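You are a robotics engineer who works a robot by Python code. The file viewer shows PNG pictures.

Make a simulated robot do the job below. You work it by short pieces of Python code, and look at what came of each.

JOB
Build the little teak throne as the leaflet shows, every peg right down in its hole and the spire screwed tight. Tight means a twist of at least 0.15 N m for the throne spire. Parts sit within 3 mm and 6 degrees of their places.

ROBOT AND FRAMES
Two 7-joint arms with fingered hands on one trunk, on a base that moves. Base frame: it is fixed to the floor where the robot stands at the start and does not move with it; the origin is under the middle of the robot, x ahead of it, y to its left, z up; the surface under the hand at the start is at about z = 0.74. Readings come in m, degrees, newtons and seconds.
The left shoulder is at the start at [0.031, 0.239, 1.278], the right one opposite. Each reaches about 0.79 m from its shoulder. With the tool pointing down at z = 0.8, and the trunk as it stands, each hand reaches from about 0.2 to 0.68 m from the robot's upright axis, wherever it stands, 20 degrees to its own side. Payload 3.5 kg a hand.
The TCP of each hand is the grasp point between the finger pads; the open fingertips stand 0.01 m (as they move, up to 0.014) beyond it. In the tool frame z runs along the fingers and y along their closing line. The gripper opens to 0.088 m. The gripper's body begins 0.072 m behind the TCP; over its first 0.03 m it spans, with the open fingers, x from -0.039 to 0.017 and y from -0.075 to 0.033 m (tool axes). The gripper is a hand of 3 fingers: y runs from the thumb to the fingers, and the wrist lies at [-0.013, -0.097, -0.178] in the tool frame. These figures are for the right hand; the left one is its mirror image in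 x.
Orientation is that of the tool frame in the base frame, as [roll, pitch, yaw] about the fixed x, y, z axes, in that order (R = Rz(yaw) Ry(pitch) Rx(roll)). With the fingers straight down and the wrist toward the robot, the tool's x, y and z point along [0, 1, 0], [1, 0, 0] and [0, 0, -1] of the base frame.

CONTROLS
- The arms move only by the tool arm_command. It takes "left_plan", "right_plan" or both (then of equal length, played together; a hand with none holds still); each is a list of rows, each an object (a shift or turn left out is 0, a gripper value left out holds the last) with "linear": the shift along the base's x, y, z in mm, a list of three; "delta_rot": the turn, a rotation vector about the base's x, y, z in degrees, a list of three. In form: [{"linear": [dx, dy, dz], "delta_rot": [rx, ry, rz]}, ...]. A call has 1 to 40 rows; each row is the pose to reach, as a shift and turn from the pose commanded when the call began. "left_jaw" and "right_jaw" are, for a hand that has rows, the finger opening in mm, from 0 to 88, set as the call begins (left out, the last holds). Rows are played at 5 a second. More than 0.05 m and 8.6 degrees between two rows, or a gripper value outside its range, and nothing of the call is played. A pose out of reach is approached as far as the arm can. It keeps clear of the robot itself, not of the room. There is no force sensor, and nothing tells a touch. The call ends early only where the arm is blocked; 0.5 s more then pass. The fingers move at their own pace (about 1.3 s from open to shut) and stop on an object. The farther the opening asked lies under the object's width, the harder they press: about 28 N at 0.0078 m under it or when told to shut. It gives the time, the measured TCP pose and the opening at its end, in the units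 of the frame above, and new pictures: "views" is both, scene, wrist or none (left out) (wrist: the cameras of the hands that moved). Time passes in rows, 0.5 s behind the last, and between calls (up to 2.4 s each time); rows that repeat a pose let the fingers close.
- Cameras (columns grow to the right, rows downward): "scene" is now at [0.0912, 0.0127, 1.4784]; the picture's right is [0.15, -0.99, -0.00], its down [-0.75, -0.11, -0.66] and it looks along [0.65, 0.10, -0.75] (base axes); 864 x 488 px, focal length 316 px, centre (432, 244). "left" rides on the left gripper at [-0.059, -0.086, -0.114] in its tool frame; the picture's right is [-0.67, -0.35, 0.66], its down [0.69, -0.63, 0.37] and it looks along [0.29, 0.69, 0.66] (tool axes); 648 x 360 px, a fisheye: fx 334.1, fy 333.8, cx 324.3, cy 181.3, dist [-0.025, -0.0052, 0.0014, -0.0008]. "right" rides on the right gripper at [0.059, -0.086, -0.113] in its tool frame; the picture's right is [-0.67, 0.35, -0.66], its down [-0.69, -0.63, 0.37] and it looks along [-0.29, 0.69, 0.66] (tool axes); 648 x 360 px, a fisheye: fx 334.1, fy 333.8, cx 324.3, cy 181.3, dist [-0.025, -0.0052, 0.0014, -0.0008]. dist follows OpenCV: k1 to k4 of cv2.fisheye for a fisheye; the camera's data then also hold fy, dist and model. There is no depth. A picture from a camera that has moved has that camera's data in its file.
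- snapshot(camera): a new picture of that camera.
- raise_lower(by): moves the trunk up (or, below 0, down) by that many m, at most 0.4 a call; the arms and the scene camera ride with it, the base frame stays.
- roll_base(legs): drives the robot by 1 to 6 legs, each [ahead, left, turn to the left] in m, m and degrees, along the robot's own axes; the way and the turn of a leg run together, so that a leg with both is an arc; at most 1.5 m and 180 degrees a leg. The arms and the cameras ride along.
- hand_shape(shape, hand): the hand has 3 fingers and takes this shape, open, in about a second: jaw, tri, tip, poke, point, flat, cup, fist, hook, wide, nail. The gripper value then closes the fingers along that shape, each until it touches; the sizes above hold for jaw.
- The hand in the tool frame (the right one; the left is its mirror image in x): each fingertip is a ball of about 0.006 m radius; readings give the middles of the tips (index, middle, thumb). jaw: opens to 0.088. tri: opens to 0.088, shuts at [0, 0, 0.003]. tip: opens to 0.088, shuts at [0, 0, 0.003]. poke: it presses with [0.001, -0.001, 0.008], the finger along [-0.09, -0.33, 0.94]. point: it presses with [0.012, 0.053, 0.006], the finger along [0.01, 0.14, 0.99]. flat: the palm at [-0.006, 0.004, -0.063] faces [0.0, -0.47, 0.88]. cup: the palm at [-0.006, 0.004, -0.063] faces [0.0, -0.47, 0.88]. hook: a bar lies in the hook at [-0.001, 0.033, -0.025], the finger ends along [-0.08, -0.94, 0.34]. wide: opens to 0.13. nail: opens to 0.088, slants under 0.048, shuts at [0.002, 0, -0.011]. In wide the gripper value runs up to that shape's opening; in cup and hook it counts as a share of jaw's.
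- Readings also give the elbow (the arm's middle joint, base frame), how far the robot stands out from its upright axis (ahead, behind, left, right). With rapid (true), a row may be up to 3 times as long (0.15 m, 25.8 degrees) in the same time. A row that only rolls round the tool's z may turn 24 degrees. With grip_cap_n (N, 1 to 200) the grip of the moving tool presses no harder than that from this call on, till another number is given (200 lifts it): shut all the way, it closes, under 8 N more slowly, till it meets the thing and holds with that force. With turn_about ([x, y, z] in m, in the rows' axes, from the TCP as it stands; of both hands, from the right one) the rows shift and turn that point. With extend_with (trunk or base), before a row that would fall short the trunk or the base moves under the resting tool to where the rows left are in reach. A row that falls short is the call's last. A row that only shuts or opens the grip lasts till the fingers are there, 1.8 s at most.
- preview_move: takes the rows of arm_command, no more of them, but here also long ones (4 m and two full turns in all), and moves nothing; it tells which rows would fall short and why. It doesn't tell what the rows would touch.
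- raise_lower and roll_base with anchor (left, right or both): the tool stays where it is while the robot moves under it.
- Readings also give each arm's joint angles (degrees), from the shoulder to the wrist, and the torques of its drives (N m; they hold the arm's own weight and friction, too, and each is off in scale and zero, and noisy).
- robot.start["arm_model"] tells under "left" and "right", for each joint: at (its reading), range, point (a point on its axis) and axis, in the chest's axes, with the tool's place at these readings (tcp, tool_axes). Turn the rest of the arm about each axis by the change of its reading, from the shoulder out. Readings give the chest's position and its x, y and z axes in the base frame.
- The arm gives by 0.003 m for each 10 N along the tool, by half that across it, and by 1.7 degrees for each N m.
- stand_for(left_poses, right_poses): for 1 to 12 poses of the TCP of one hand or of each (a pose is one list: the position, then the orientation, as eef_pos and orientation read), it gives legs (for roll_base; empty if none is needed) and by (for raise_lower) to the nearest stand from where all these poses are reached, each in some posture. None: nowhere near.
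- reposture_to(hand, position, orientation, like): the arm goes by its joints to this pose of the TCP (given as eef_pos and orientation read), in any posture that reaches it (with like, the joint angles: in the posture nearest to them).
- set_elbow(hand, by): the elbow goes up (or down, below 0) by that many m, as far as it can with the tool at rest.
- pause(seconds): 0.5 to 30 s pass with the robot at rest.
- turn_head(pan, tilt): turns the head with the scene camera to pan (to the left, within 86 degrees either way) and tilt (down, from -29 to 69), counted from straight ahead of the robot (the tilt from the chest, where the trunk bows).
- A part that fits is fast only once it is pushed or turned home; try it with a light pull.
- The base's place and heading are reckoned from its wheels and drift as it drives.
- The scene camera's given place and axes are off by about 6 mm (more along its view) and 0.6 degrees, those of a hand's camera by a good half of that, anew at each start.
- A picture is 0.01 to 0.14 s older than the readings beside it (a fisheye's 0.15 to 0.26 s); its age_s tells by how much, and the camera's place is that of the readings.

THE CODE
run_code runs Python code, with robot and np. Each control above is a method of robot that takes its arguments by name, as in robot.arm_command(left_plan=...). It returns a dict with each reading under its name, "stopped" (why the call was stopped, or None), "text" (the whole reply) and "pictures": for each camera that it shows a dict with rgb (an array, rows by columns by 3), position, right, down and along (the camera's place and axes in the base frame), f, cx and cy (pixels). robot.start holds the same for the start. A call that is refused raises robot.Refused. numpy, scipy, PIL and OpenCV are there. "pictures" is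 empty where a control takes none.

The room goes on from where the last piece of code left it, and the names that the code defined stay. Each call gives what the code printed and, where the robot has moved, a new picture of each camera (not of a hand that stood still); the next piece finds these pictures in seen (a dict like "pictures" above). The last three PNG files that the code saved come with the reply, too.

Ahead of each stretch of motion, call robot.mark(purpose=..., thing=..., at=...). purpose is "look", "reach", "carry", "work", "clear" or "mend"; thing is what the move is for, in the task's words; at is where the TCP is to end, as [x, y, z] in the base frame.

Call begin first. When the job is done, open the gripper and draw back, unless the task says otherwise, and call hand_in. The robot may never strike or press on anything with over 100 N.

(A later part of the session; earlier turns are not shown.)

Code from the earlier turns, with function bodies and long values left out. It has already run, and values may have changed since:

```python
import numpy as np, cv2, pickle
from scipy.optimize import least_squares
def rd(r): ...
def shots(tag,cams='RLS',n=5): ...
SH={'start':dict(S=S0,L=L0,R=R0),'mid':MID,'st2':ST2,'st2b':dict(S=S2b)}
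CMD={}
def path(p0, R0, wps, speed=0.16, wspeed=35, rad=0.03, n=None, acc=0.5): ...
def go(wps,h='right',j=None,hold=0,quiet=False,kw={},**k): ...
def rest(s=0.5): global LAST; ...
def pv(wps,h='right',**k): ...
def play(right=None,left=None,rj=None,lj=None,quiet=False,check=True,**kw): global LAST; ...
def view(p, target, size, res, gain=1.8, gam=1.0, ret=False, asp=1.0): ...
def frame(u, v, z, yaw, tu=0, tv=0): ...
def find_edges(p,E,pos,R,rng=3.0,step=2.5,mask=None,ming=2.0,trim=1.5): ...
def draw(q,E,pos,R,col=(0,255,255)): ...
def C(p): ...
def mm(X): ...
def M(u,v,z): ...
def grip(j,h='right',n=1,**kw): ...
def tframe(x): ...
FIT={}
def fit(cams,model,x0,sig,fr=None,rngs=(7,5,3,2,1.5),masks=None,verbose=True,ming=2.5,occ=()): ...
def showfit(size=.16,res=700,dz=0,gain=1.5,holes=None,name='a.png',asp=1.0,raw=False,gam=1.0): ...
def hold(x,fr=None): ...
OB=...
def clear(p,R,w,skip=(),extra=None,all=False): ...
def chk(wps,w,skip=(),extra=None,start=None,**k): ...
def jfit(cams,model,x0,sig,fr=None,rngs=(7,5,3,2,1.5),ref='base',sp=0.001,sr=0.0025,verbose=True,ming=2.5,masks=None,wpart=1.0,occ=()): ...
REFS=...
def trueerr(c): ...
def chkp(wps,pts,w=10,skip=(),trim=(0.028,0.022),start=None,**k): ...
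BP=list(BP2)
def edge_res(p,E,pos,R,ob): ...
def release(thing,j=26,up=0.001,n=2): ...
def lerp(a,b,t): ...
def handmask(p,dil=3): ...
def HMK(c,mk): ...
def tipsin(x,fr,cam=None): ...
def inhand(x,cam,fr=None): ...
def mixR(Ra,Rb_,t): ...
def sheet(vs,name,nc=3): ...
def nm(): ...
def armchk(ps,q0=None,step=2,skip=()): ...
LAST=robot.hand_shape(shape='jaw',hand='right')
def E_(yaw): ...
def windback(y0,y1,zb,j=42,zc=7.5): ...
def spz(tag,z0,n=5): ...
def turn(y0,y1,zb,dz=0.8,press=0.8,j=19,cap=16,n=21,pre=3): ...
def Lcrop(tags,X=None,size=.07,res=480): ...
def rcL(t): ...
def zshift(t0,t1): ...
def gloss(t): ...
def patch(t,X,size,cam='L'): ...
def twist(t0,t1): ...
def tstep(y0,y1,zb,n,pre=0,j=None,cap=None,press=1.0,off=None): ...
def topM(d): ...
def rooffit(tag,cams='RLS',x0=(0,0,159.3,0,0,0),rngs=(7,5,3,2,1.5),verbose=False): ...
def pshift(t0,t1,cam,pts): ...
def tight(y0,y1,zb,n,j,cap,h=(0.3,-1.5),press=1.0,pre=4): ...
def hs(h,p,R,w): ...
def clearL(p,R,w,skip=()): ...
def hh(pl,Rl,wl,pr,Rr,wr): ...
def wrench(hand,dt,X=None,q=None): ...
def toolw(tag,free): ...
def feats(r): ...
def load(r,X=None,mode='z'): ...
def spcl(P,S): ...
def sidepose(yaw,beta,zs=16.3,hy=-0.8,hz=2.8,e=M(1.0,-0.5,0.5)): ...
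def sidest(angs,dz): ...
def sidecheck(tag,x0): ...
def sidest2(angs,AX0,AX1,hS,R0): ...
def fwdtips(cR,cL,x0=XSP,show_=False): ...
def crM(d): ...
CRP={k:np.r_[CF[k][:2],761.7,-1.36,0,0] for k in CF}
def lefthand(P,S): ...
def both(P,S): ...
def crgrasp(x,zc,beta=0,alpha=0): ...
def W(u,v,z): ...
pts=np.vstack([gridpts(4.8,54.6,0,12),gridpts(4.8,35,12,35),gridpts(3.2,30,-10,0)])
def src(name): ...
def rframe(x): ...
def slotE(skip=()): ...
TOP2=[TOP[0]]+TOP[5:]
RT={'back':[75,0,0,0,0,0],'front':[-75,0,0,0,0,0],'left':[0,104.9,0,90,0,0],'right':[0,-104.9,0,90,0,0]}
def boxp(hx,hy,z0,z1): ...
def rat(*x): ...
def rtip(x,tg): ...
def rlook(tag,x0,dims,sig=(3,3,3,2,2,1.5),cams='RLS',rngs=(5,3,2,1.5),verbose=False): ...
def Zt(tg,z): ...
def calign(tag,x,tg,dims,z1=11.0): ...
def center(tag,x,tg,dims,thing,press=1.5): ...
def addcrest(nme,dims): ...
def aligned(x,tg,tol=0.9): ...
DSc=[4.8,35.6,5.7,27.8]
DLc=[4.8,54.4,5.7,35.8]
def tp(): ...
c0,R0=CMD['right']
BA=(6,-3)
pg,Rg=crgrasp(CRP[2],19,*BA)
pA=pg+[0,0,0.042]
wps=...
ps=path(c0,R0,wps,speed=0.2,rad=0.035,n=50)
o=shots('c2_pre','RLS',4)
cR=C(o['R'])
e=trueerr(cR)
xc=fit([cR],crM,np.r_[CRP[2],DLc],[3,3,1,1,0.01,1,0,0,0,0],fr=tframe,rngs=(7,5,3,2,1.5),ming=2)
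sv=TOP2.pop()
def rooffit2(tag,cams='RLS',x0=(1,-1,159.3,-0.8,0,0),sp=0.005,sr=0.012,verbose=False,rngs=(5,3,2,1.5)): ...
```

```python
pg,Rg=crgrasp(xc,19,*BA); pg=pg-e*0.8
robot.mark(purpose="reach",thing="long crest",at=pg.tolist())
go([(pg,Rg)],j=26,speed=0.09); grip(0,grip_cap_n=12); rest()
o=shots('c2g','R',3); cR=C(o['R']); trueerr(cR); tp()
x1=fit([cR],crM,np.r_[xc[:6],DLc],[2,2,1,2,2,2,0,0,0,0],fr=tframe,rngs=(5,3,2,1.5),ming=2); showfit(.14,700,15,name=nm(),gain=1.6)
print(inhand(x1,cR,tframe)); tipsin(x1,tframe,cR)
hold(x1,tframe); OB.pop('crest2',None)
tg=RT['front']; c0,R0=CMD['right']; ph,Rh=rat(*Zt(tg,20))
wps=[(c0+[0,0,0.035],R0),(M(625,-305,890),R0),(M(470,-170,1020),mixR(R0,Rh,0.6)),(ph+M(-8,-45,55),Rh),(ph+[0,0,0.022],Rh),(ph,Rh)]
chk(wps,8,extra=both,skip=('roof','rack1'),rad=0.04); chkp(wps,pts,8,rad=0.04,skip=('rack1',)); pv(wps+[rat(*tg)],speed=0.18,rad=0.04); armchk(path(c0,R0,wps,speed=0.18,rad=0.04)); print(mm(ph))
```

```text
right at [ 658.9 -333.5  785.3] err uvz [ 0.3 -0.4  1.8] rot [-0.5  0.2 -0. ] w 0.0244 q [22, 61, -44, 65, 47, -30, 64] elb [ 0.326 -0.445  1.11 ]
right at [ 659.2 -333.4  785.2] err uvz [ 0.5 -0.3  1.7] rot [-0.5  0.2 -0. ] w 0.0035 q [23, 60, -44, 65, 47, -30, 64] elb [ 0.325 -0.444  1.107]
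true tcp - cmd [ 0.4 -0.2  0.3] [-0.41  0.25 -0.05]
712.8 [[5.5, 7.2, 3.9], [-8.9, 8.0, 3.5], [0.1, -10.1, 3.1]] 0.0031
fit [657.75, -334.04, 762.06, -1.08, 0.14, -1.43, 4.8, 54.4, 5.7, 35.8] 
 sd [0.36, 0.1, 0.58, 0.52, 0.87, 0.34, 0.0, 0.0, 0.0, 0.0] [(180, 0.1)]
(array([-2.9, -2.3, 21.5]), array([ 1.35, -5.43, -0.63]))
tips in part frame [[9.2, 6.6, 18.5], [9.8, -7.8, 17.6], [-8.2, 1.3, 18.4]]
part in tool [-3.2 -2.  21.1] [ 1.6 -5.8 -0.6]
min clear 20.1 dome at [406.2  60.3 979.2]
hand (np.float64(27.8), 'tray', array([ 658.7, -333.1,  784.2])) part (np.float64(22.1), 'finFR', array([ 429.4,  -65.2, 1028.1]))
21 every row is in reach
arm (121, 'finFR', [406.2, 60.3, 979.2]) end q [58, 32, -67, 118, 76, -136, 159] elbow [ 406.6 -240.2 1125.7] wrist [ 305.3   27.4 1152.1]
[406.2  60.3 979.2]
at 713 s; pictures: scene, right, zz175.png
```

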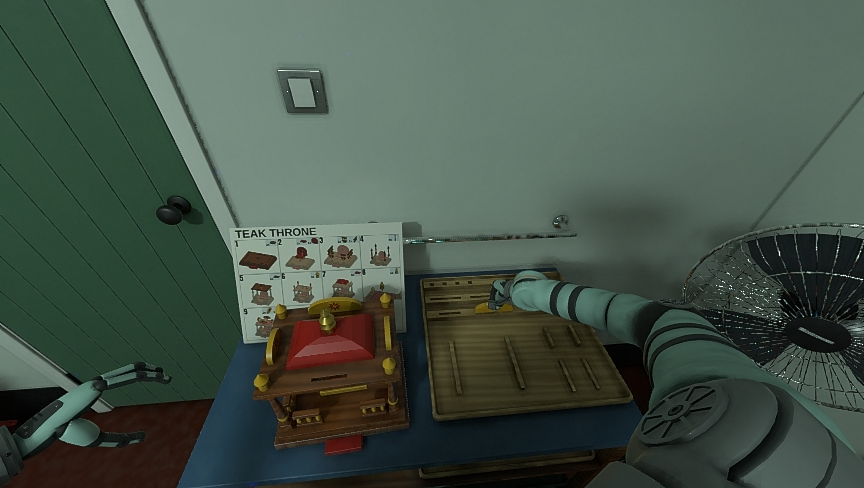

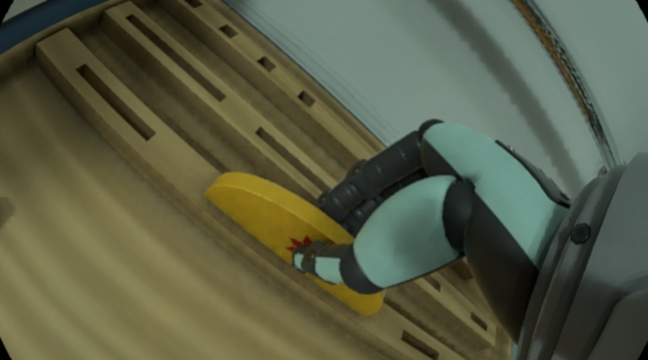

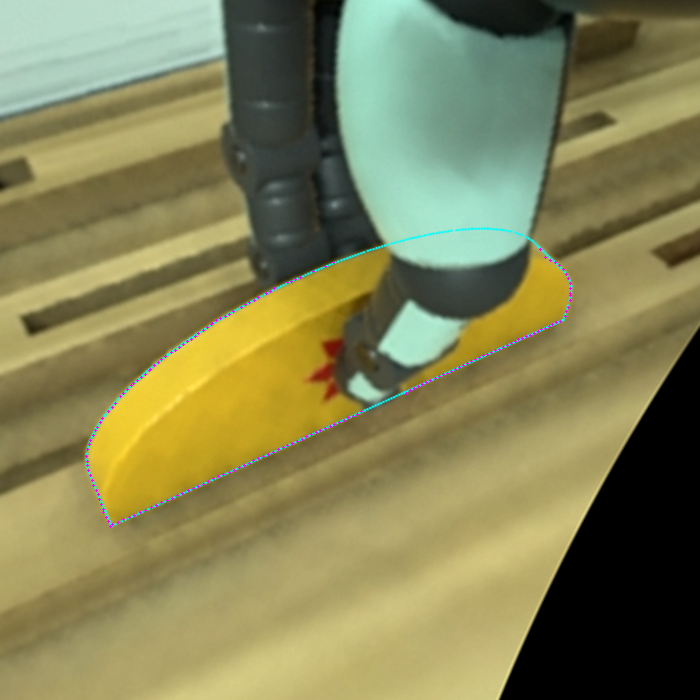

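```python
robot.mark(purpose="carry",thing="long crest",at=rat(*tg)[0].tolist())
go(wps,speed=0.18,rad=0.04,acc=0.3)
x=rlook('c2_h',Zt(tg,20),DLc,rngs=(7,5,4,3,2,1.5),sig=(3,3,3,4,3,3),verbose=True); showfit(.16,640,5,name=nm(),gain=1.6,raw=True); print(inhand(x,FIT['cams'][0],rframe)); tp()
```

```text
right at [407.5  59.8 979.3] err uvz [ 1.3 -0.5  0.1] rot [0.1 0.2 0.1] w 0.0024 q [56, 32, -65, 119, 76, -138, 158] elb [ 0.403 -0.24   1.12 ]
fit [-75.33, 0.71, 17.9, 0.68, 0.52, 1.21, 4.8, 54.4, 5.7, 35.8] 
 sd [0.14, 0.15, 0.2, 0.15, 0.23, 0.26, 0.0, 0.0, 0.0, 0.0]
   right [-0.4  1.4  1.1  3.3 -1.1  1.8] (177, 0.11) [(29, 0.24), (704, 0.32)]
   left [-0.9  1.6 -1.6 -2.  -1.6 -2.3] (70, 0.11) [(25, 0.07), (481, 0.29)]
   scene [ 0.1  0.1 -0.6 -0.6 -0.2  0.3]  [(202, 0.25)]
(array([-2.9, -2.8, 22.6]), array([ 2.74, -5.55, -1.03]))
718.3 [[5.5, 7.2, 3.9], [-9.0, 7.5, 3.8], [0.1, -10.1, 3.1]] 0.0024
at 718 s; pictures: scene, right, zz176.png
```

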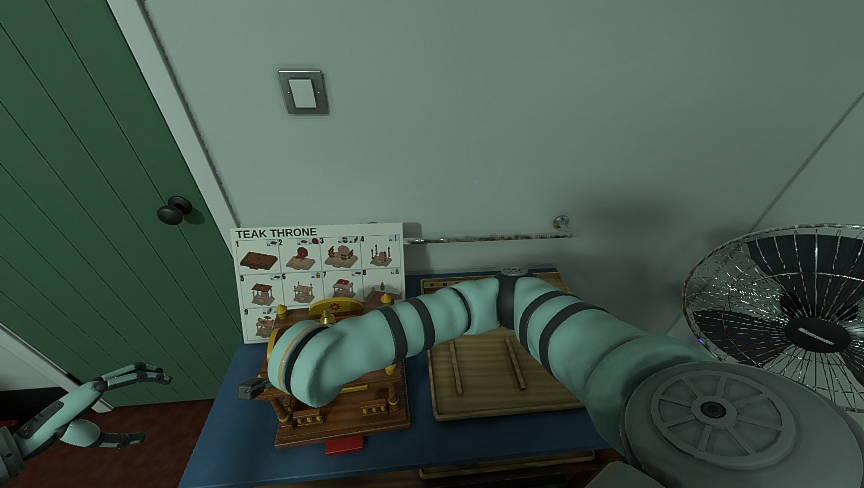

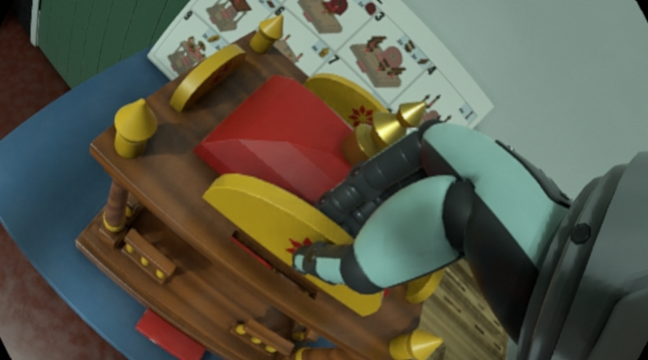

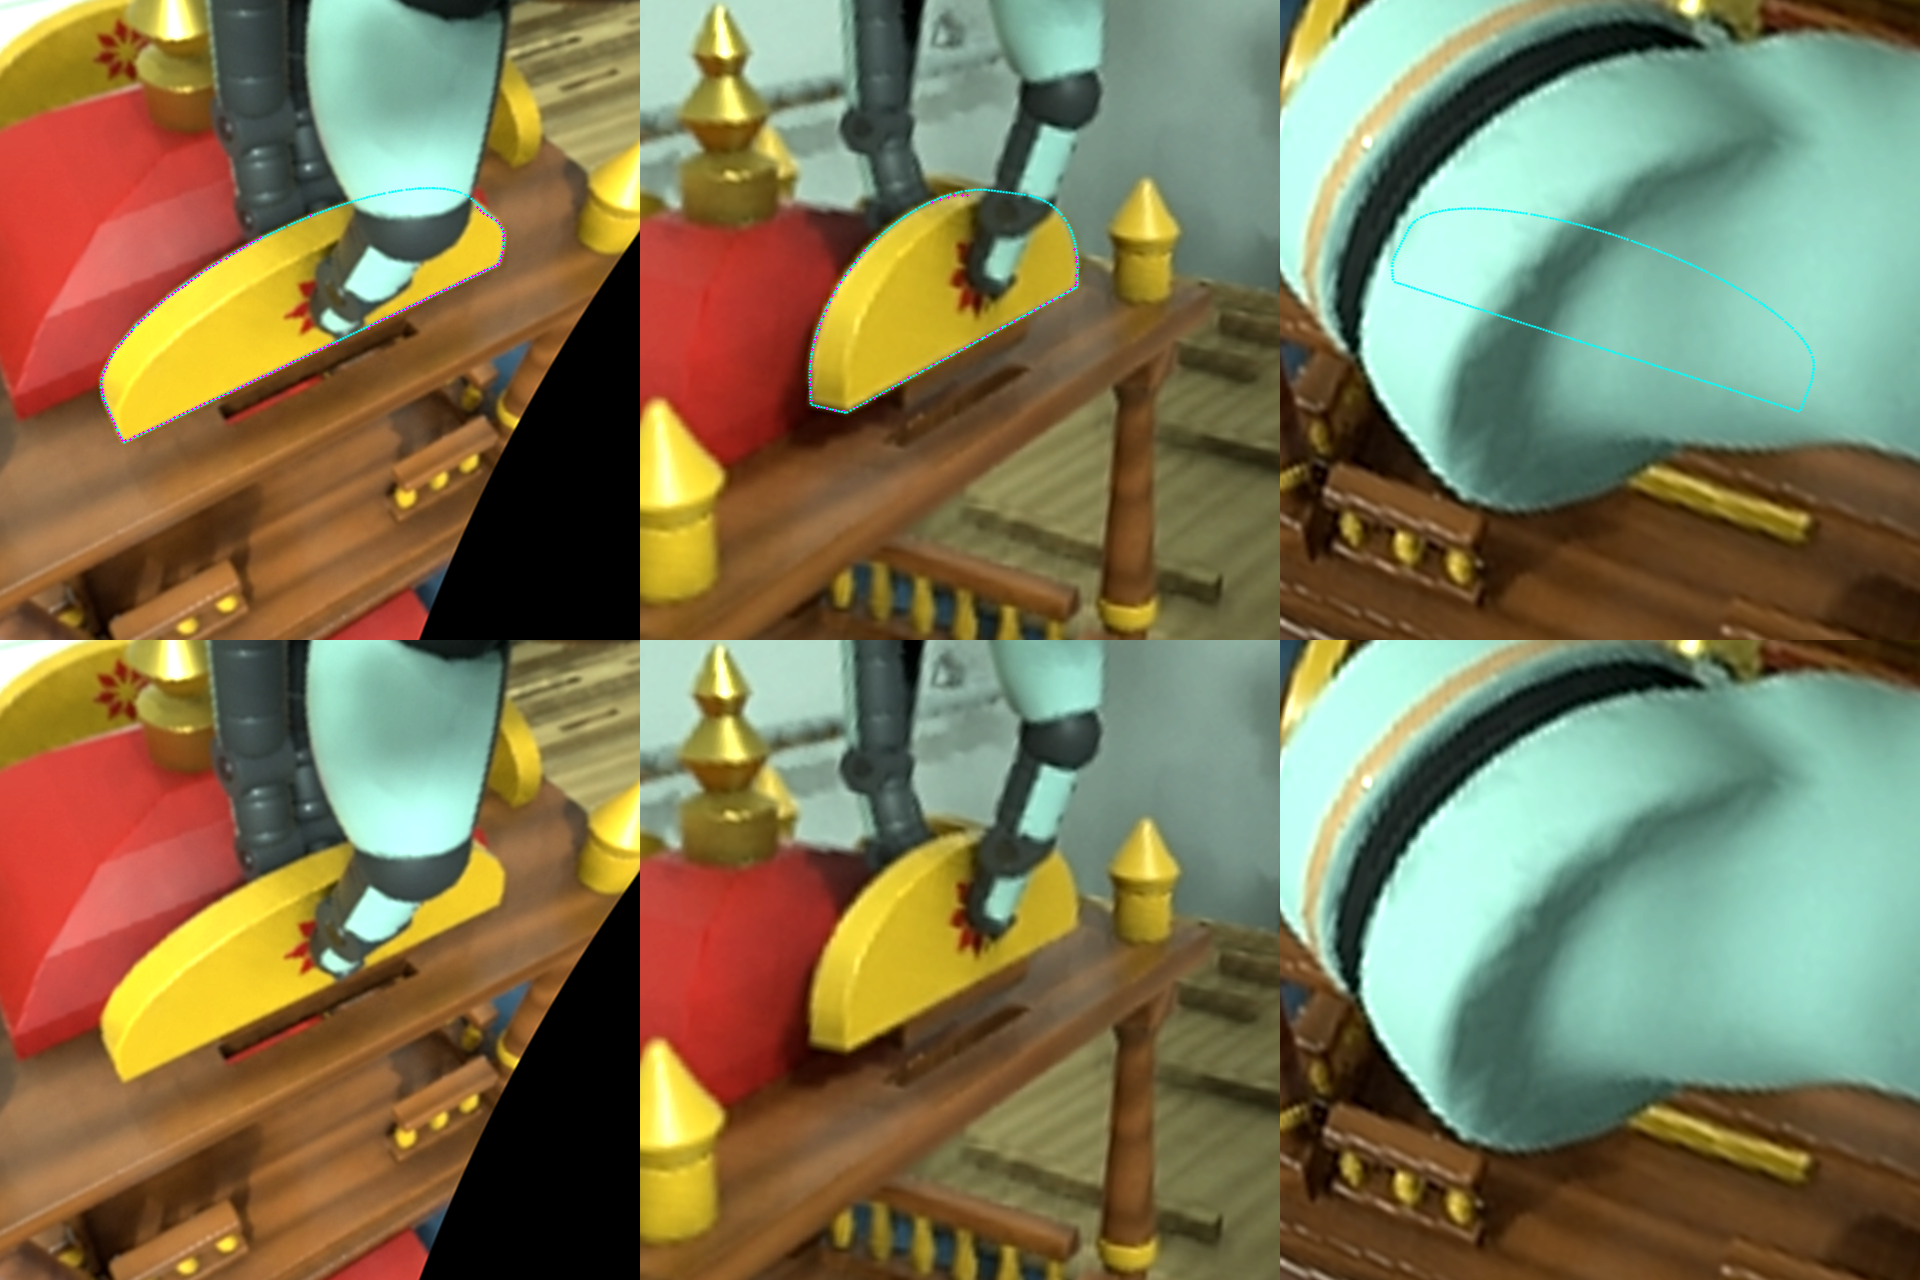

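```python
hold(x,rframe); p,R=rat(*tg); print([clear(p,R,w,extra=both,all=True,skip=('roof',))[:2] for w in (4,14,18)])
x=calign('c2_h2',x,tg,DLc,z1=10.8)
if aligned(x,tg,1.2):
    ok,x=center('c2',x,tg,DLc,'long crest',press=2.0); print(ok)
showfit(.15,640,10,name=nm(),gain=1.6,raw=True)
```

```text
part in tool [-2.7 -2.4 23.3] [ 2.8 -5.3 -1.2]
[[('dome', np.float64(9.6)), ('spireB', np.float64(23.9))], [('dome', np.float64(7.0)), ('spireB', np.float64(20.9))], [('dome', np.float64(5.8)), ('spireB', np.float64(19.7))]]
part in tool [-2.7 -2.4 23.3] [ 2.8 -5.3 -1.2]
fit [-74.98, -1.14, 11.32, -3.71, -1.19, -0.43, 4.8, 54.4, 5.7, 35.8] 
 sd [0.14, 0.16, 0.19, 0.17, 0.25, 0.26, 0.0, 0.0, 0.0, 0.0]
   right [-1.1  0.9  0.3  3.2 -0.3  2.5] (178, 0.1) [(18, 0.87), (730, 0.34)]
   left [-0.8  1.6 -1.5 -2.3 -1.9 -2.3] (72, 0.11) [(24, 0.13), (477, 0.3)]
   scene [ 0.2  0.1 -0.7 -0.5  0.   0.9]  [(230, 0.27)]
over [-74.98  -1.14  11.32  -3.71  -1.19  -0.43] tip [ 0.07 -1.32  3.12]
at 720 s; pictures: scene, right, zz177.png
```

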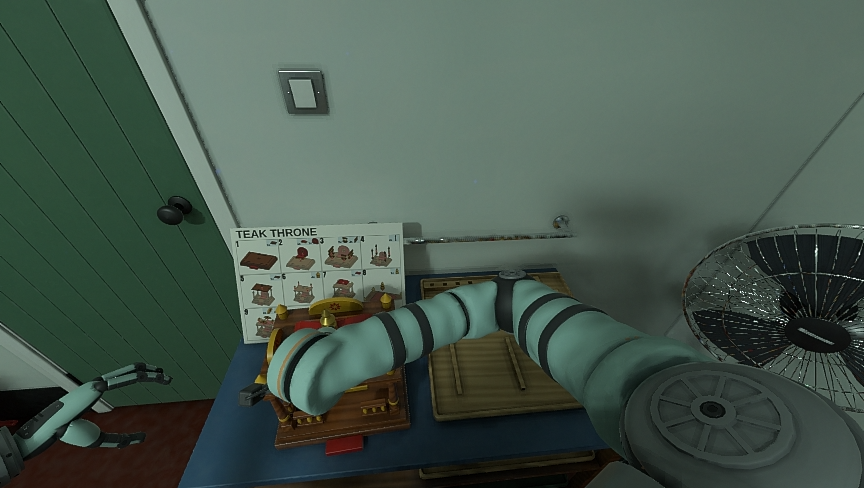

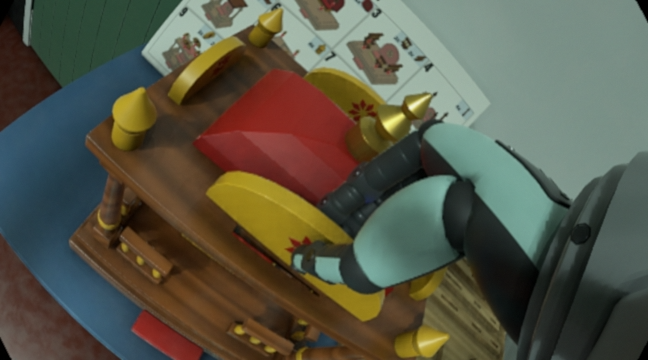

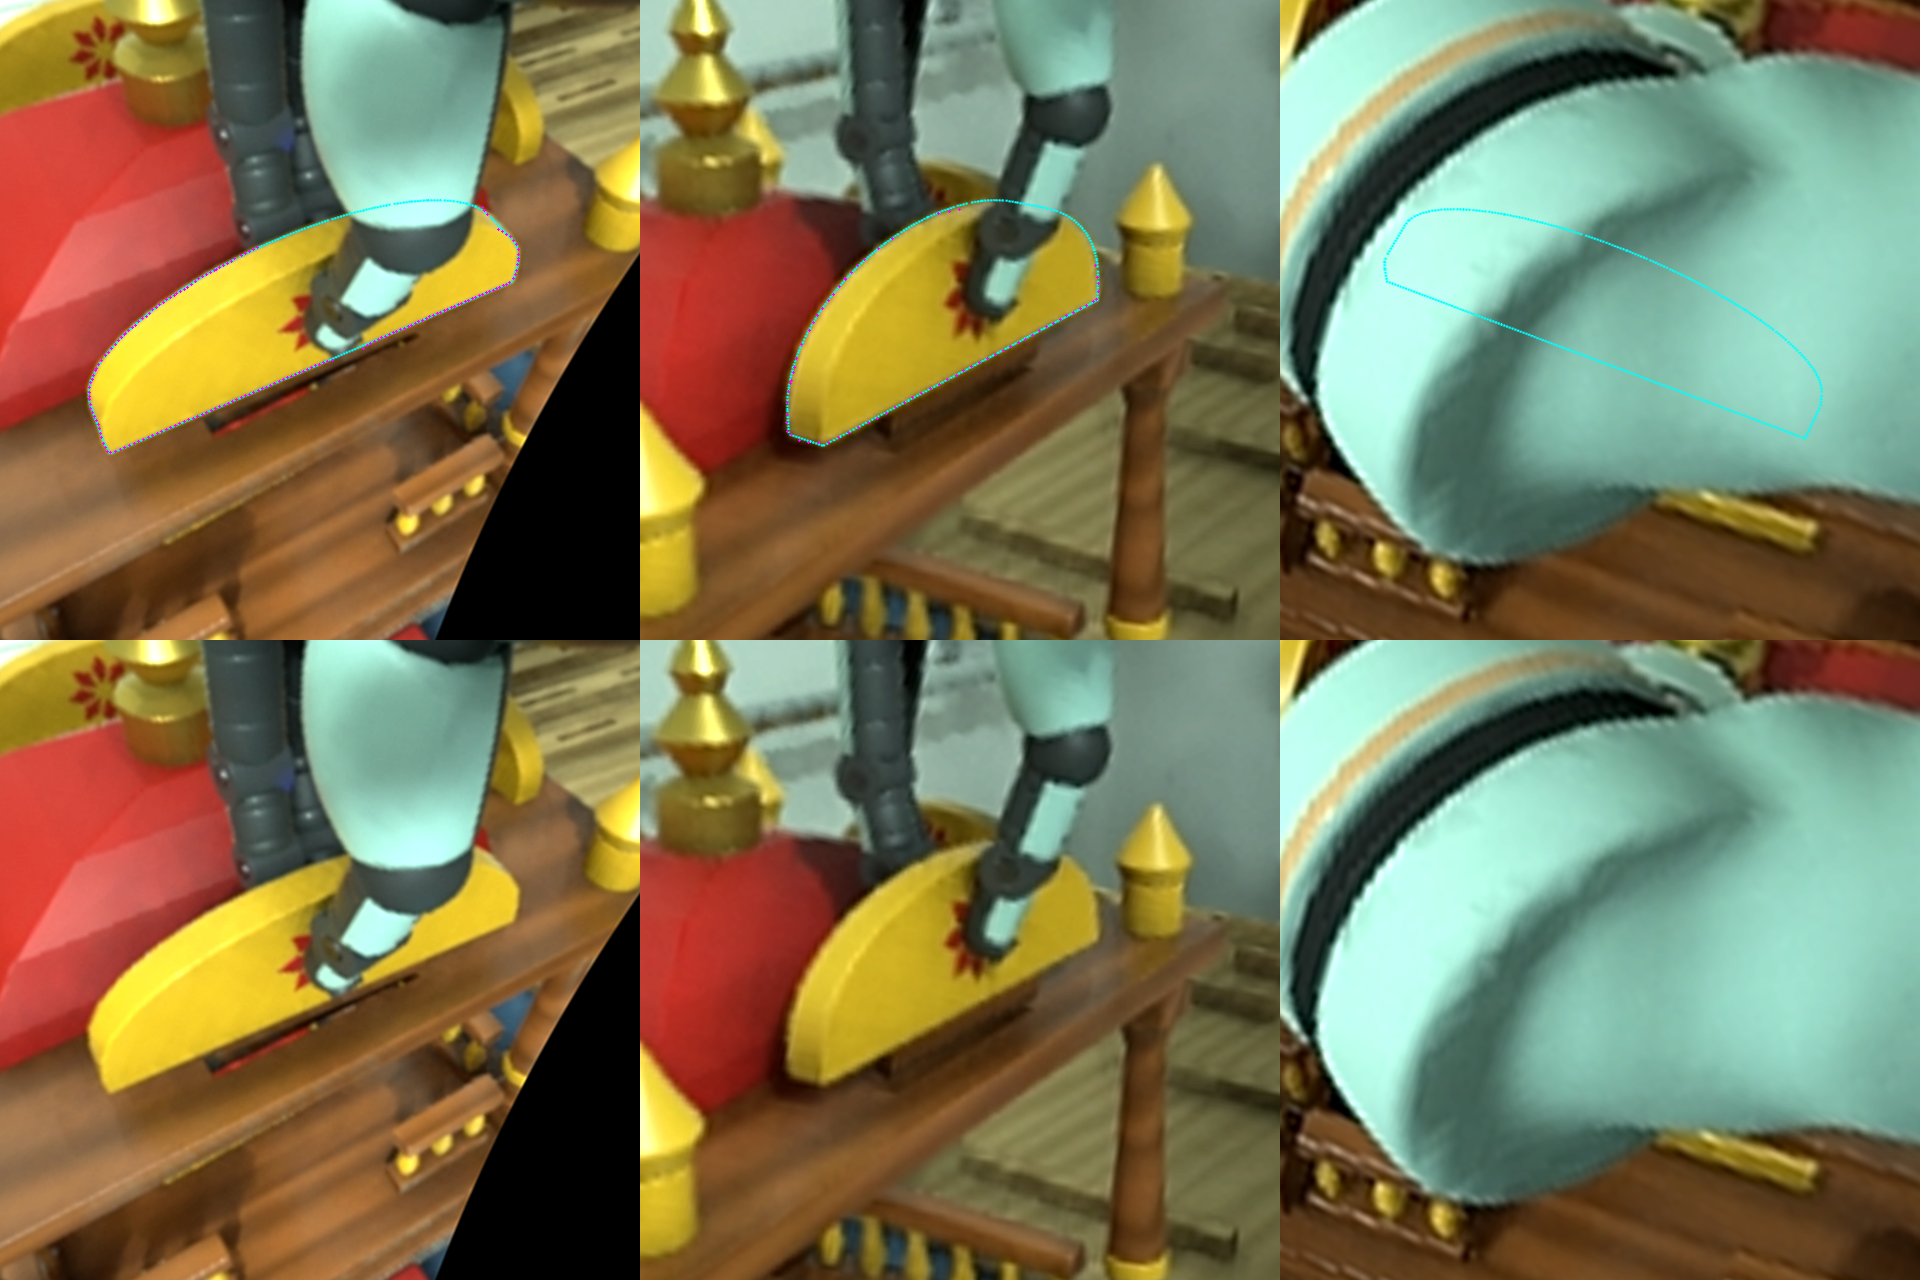

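```python
tp(); print(inhand(x,FIT['cams'][0],rframe))
for i in range(2):
    x=rlook('c2_h3%d'%i,x[:6],DLc,cams='RL',sig=(3,3,3,4,3,3),rngs=(5,4,3,2,1.5)); print(x[:6].round(2),inhand(x,FIT['cams'][0],rframe)); tp()
```

```text
719.9 [[3.8, 6.9, 4.4], [-10.2, 6.6, 2.9], [0.1, -10.1, 3.1]] 0.0028
(array([-3.4, -3. , 22.3]), array([ 2.11, -6.63,  2.53]))
[-75.17  -1.28  10.73  -2.93  -1.3   -0.24] (array([-3.7, -2.9, 22.4]), array([ 2.24, -6.76,  1.76]))
720.4 [[3.8, 6.9, 4.4], [-10.2, 6.6, 2.9], [0.1, -10.1, 3.1]] 0.0028
[-75.16  -1.2   10.78  -2.88  -1.3   -0.44] (array([-3.6, -2.9, 22.4]), array([ 2.03, -6.76,  1.71]))
720.9 [[3.8, 6.9, 4.4], [-10.2, 6.6, 2.9], [0.1, -10.1, 3.1]] 0.0028
at 721 s; pictures: scene
```

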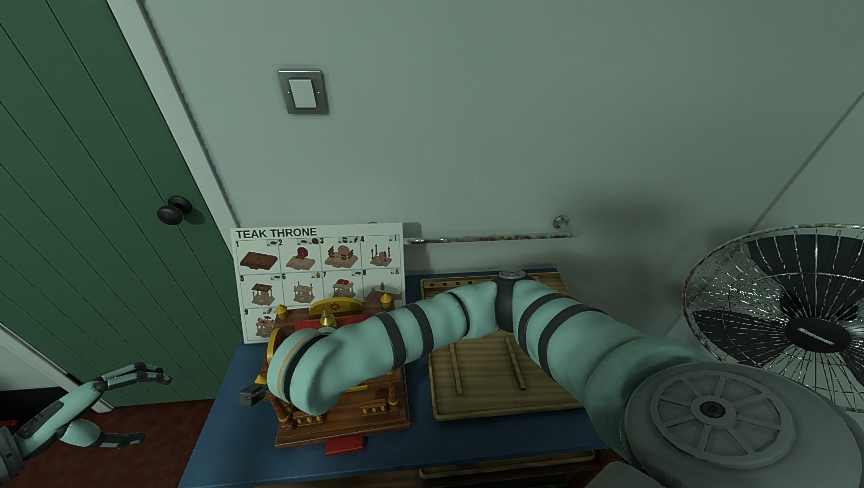

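```python
hold(x,rframe)
play(right=[rat(*lerp(np.array(x[:6]),np.array(Zt(tg,10.4)),0.55)),rat(*Zt(tg,10.0))],quiet=True)
x=rlook('c2_h4',Zt(tg,10),DLc,cams='RL',sig=(3,3,3,4,3,3),rngs=(5,4,3,2,1.5)); print('over',x[:6].round(2),'tip',rtip(x,tg).round(2)); tp()
if aligned(x,tg,1.2):
    ok,x=center('c2',x,tg,DLc,'long crest',press=2.0); print(ok)
showfit(.15,640,10,name=nm(),gain=1.6,raw=True)
```

```text
part in tool [-3.9 -2.5 23.2] [ 2.3 -6.7  1.6]
over [-75.08   0.25  10.62  -0.12   0.16  -0.28] tip [-0.04  0.27  2.42]
722.0 [[3.8, 6.9, 4.4], [-10.2, 6.6, 2.9], [0.1, -10.1, 3.1]] 0.0028
part in tool [-3.5 -2.6 22.6] [ 2.  -6.5  1.8]
enter [-74.72   0.41   4.63  -0.25  -0.37   1.2 ] tip [ 0.11  0.36 -3.57] F [-0.68  0.74  0.15  0.03]
right at [406.9  60.4 962.1] err uvz [0.4 0.1 3.6] rot [-0.3  0.2 -0.3] w 0.0029 q [54, 32, -66, 118, 69, -131, 152] elb [ 0.399 -0.251  1.108]
down [-75.47   0.45   1.07   0.14  -0.12  -0.15] F [-1.22 -0.86  5.81 -0.04]
False
at 725 s; pictures: scene, right, zz178.png
```

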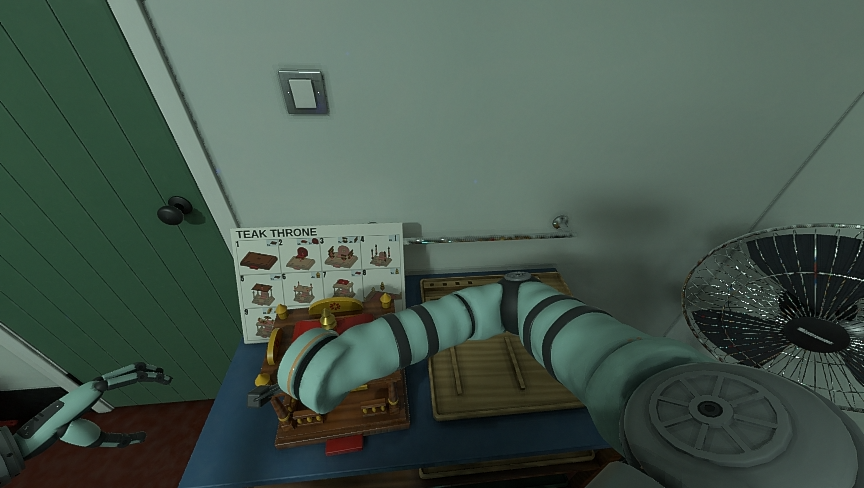

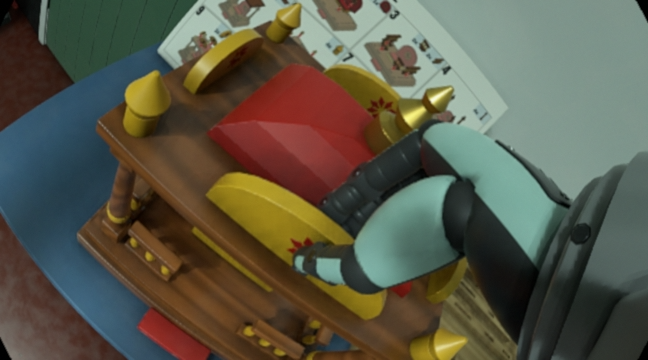

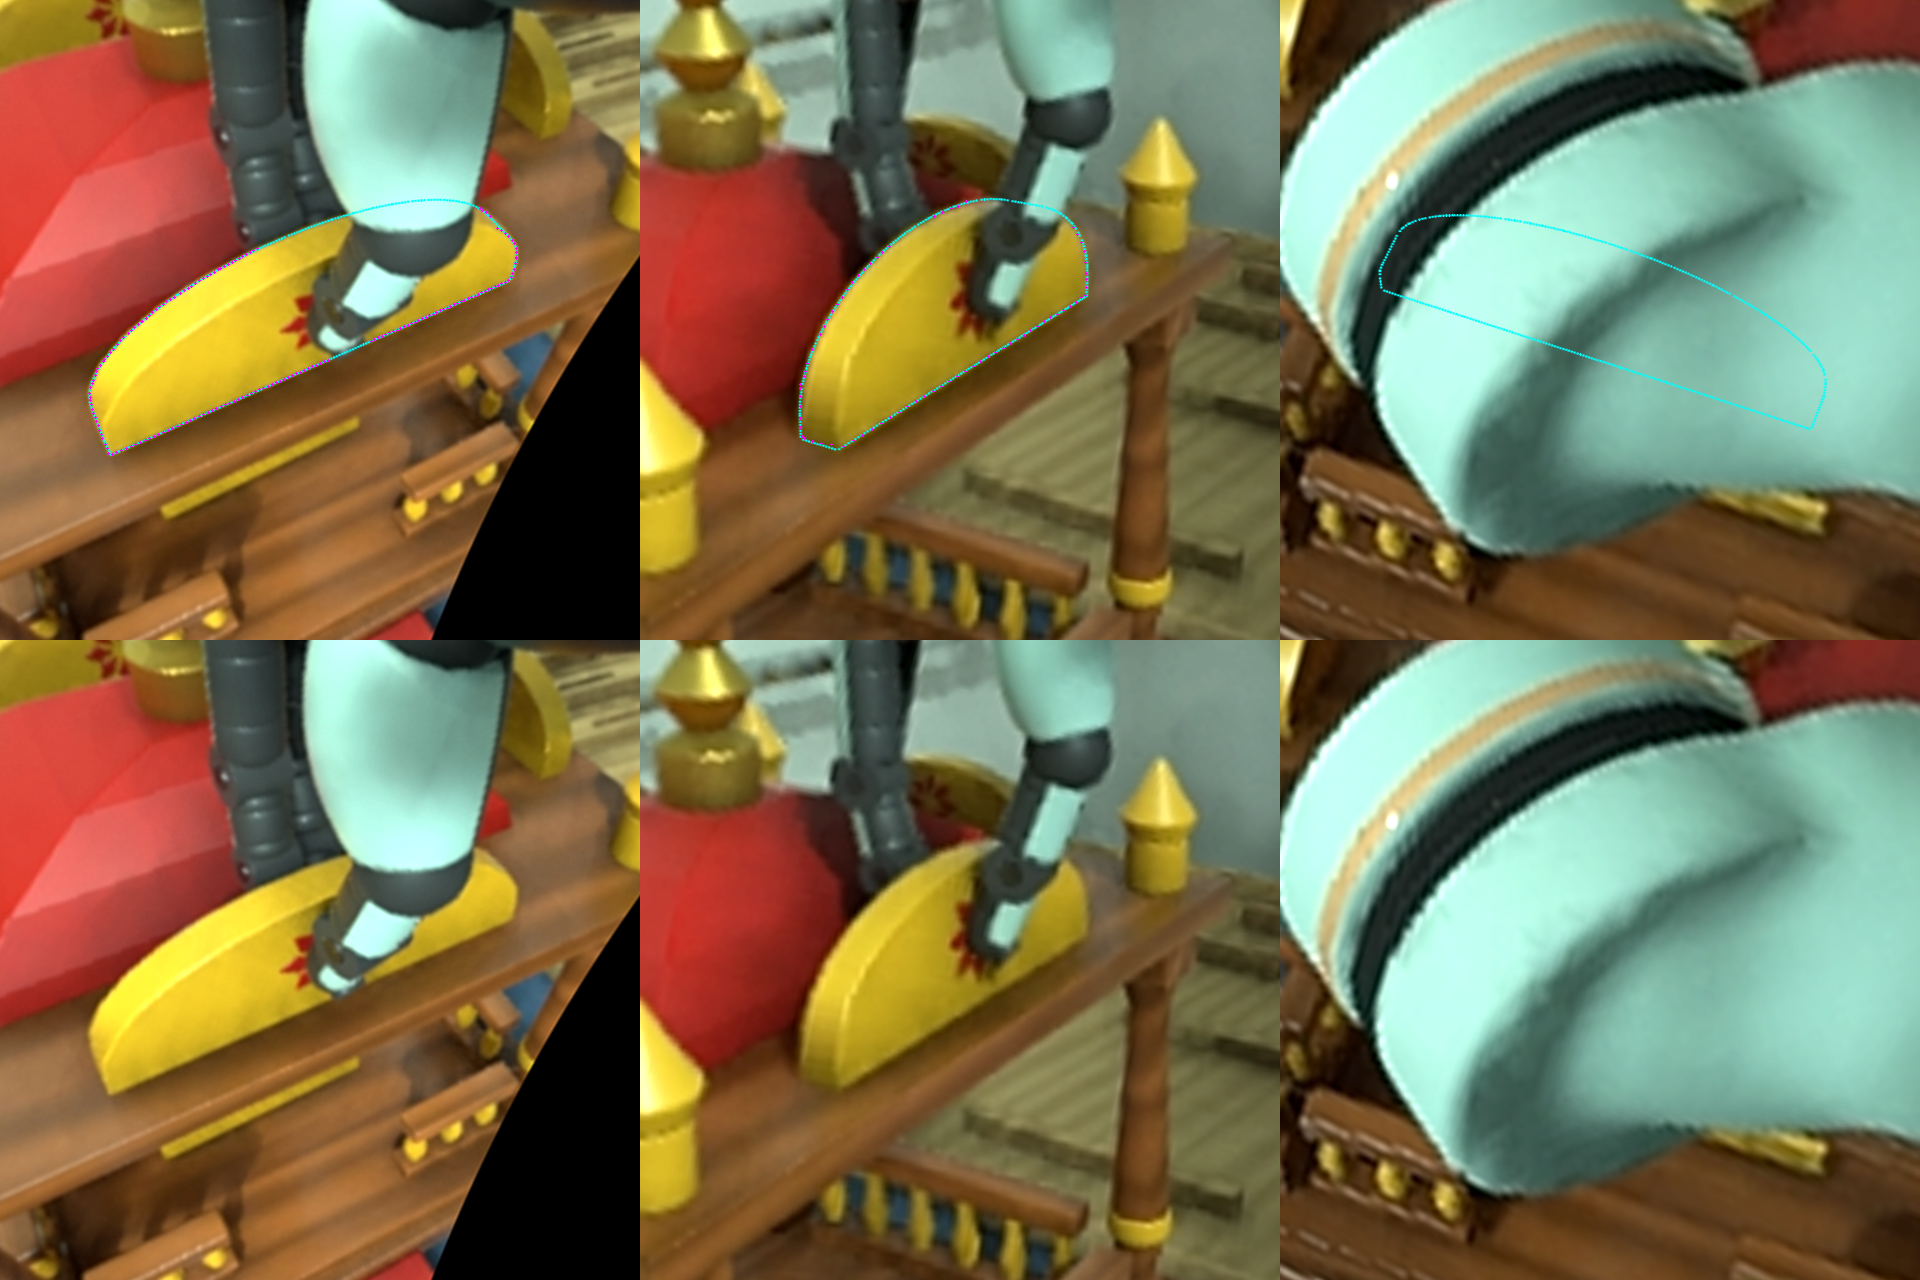

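```python
c,Rc=CMD['right']; d=frame(*BP)[1]@np.array([-0.6,0.6,-3.4])/1000
play(right=[(c+0.45*d,Rc),(c+d,Rc)])
x2=rlook('c2_d2',Zt(tg,0.7),DLc,cams='RL',verbose=True); print('F',load(rd(LAST),mode='T')[0].round(2)); tp()
x1_=jfit([C(SH['c2_d'][c_]) for c_ in 'RL'],crM,np.r_[Zt(tg,0.7),DLc],[3,3,3,2,2,1.5,0,0,0,0],fr=rframe,ref='top',sp=0.0015,sr=0.003,rngs=(5,3,2,1.5))
qs=[]
for t in ('c2_d','c2_d2'):
    for c_ in 'RL':
        jfit([C(SH[t][c_])],None,np.zeros(6),np.zeros(6),ref='top',verbose=False,sp=0.003,sr=0.006); q=view(FIT['cams'][0],rframe([-79,45,0,0,0,0])[0],.05,640,gain=1.7,ret=True); qs.append(q['rgb'])
sheet(qs,nm(),2); rooffit2('c2_d','RL'); rooffit2('c2_d2','RL')
```

```text
right at [406.   61.  959.1] err uvz [0.1 0.1 4. ] rot [-0.1  0.2  0.1] w 0.0035 q [54, 32, -67, 118, 68, -130, 152] elb [ 0.395 -0.251  1.108]
fit [-75.58, 0.42, 1.13, 0.1, -0.11, -0.62, 4.8, 54.4, 5.7, 35.8] 
 sd [0.15, 0.16, 0.2, 0.17, 0.26, 0.25, 0.0, 0.0, 0.0, 0.0]
   right [-1.6 -0.   0.4  1.5  1.8  2.3] (177, 0.1) [(705, 0.36)]
   left [-1.4  1.6 -1.9 -1.8 -0.4 -2.4] (73, 0.12) [(482, 0.28)]
F [-0.56 -0.32  7.25  0.03]
726.5 [[3.8, 6.9, 4.4], [-9.2, 6.8, 2.9], [-1.2, -10.1, 1.5]] 0.004
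fit [-75.47, 0.45, 1.07, 0.14, -0.12, -0.15, 4.8, 54.4, 5.7, 35.8] 
 sd [0.14, 0.16, 0.2, 0.17, 0.27, 0.25, 0.0, 0.0, 0.0, 0.0]
   right [-1.8  0.5  0.3  1.8 -0.2  2.4] (176, 0.08) [(715, 0.36)]
   left [-1.   1.8 -1.9 -2.  -1.  -1.8] (75, 0.12) [(485, 0.28)]
c2_d RL roof [  1.12  -1.29 159.46  -0.25  -0.03   0.02] sd [0.32 0.32 0.23 0.09 0.09 0.09]
c2_d2 RL roof [  0.04  -0.92 159.46  -0.17  -0.01   0.06] sd [0.32 0.32 0.23 0.1  0.09 0.09]
at 726 s; pictures: scene, zz179.png
```

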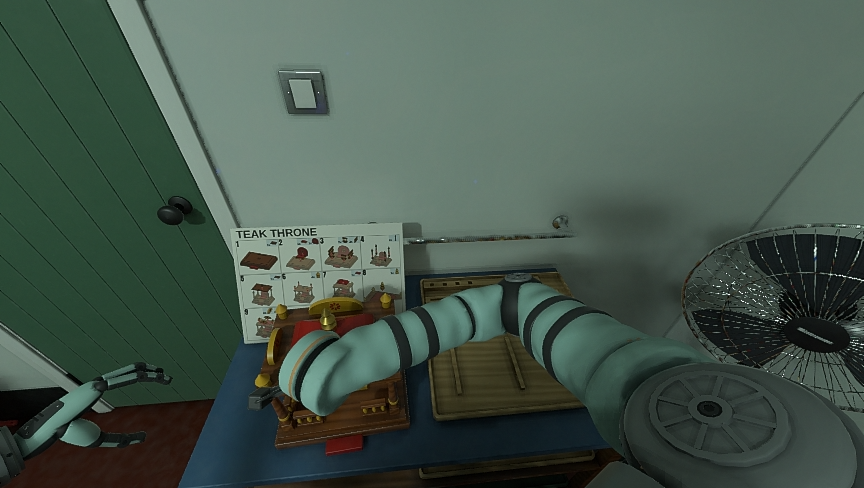

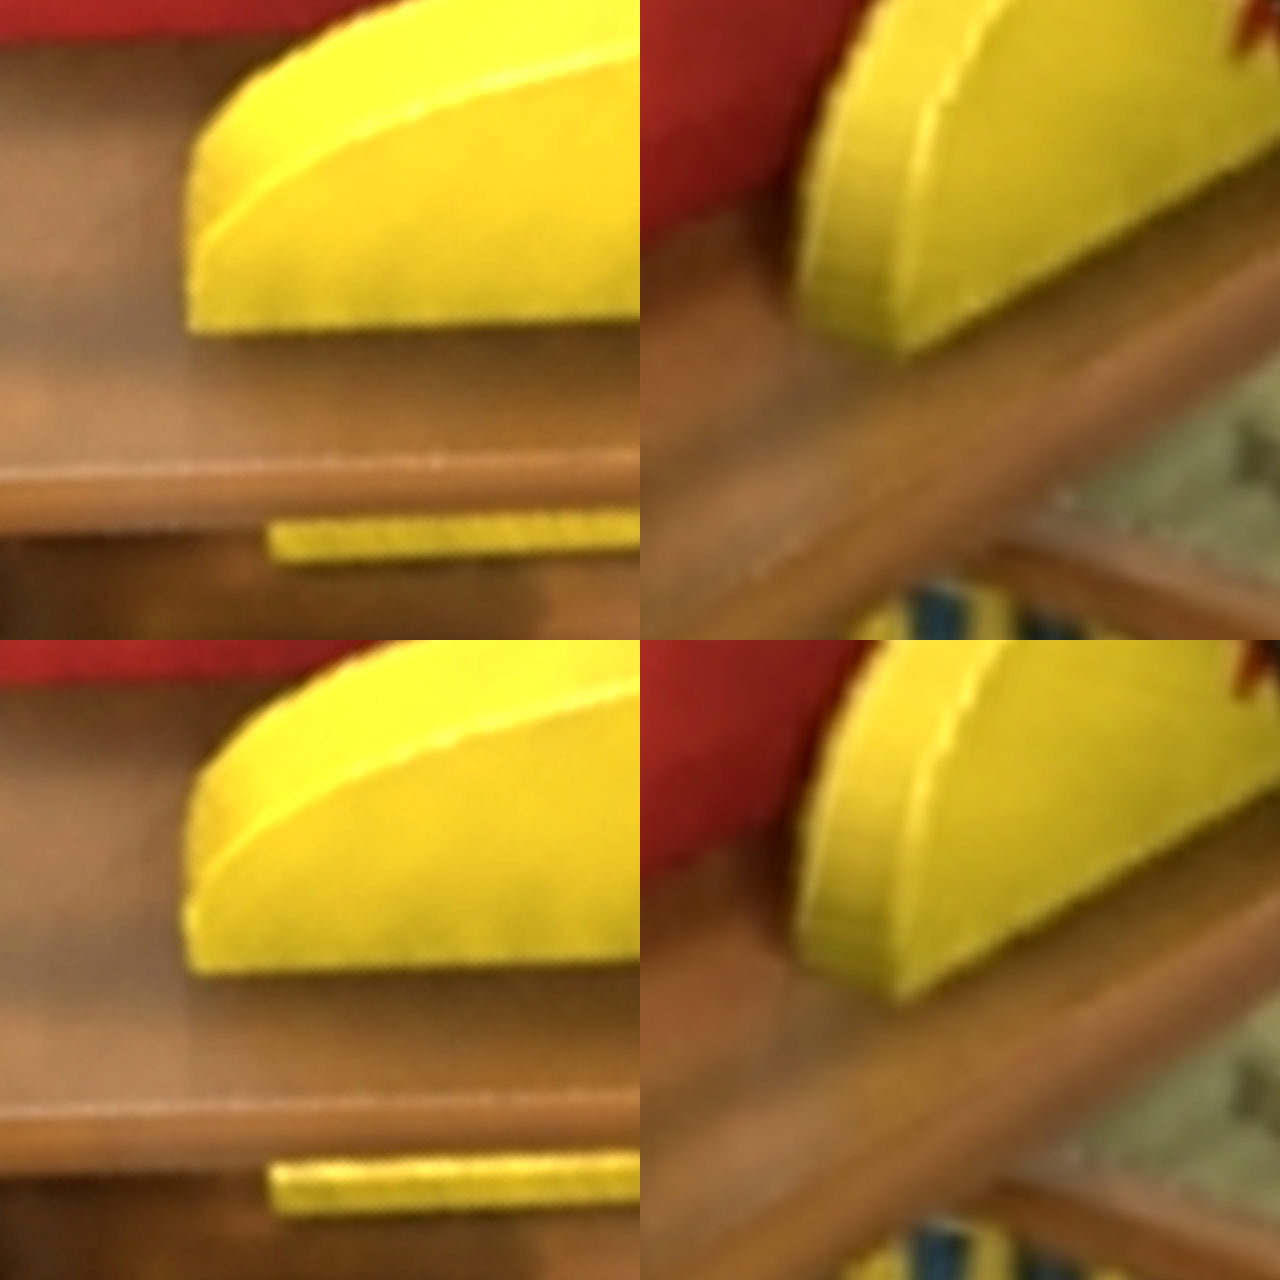

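```python
REFS['topp']=lambda:[('prims',TOPX,rframe([0]*6),'')]
def slotz(tag,nme,cams,ntop):
    global TOPX
    TOPX=TOP2[:ntop]
    cs=[C(SH[tag][c]) for c in cams]; jfit(cs,None,np.zeros(6),np.zeros(6),ref='topp',verbose=False,sp=0.0015,sr=0.003); cs=FIT['cams']
    E=slotE([k for k in RT if k!=nme]); y=np.zeros(3)
    for rg in (3,2,1.5):
        obs=[find_edges(c,E,*rframe(list(y)+[0,0,0]),rng=rg,mask=HMK(c,handmask(c,2)),ming=3) for c in cs]
        f=lambda y:np.concatenate([edge_res(c,E,*rframe(list(y)+[0,0,0]),ob) for c,ob in zip(cs,obs) if len(ob)>3]+[y[:2]/0.5])
        y=least_squares(f,y,loss='soft_l1',f_scale=0.4).x
    print(tag,nme,y.round(2),[len(o) for o in obs]); return cs,y
print(len(TOP2))
cs,y=slotz('c2_h','front','RL',13); slotz('c4_h','front','RLS',12); slotz('c3_h','front','RLS',11); slotz('c1_h','left','RLS',10); slotz('c3_pre','left','LS',11); slotz('c2_pre','front','LS',13)
qs=[]
for c in cs:
    for z in (0,1.0):
        q=view(c,rframe([-75,15,0,0,0,0])[0],.05,640,gain=1.7,ret=True); draw(q,slotE(['back','left','right']),*rframe([0,0,z,0,0,0]),col=(0,255,0)); qs.append(q['rgb'])
sheet(qs,nm(),2)
```

```text
13
c2_h front [ 2.77 -0.16 -1.84] [74, 24]
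c4_h front [-0.03 -0.07 -0.04] [41, 28, 28]
c3_h front [-0.23  0.94  0.22] [82, 28, 28]
c1_h left [ 1.08 -0.05  0.06] [63, 20, 14]
c3_pre left [-0.01  0.12  0.23] [20, 13]
c2_pre front [ 0.07  0.   -0.1 ] [28, 28]
at 726 s; pictures: zz180.png
```

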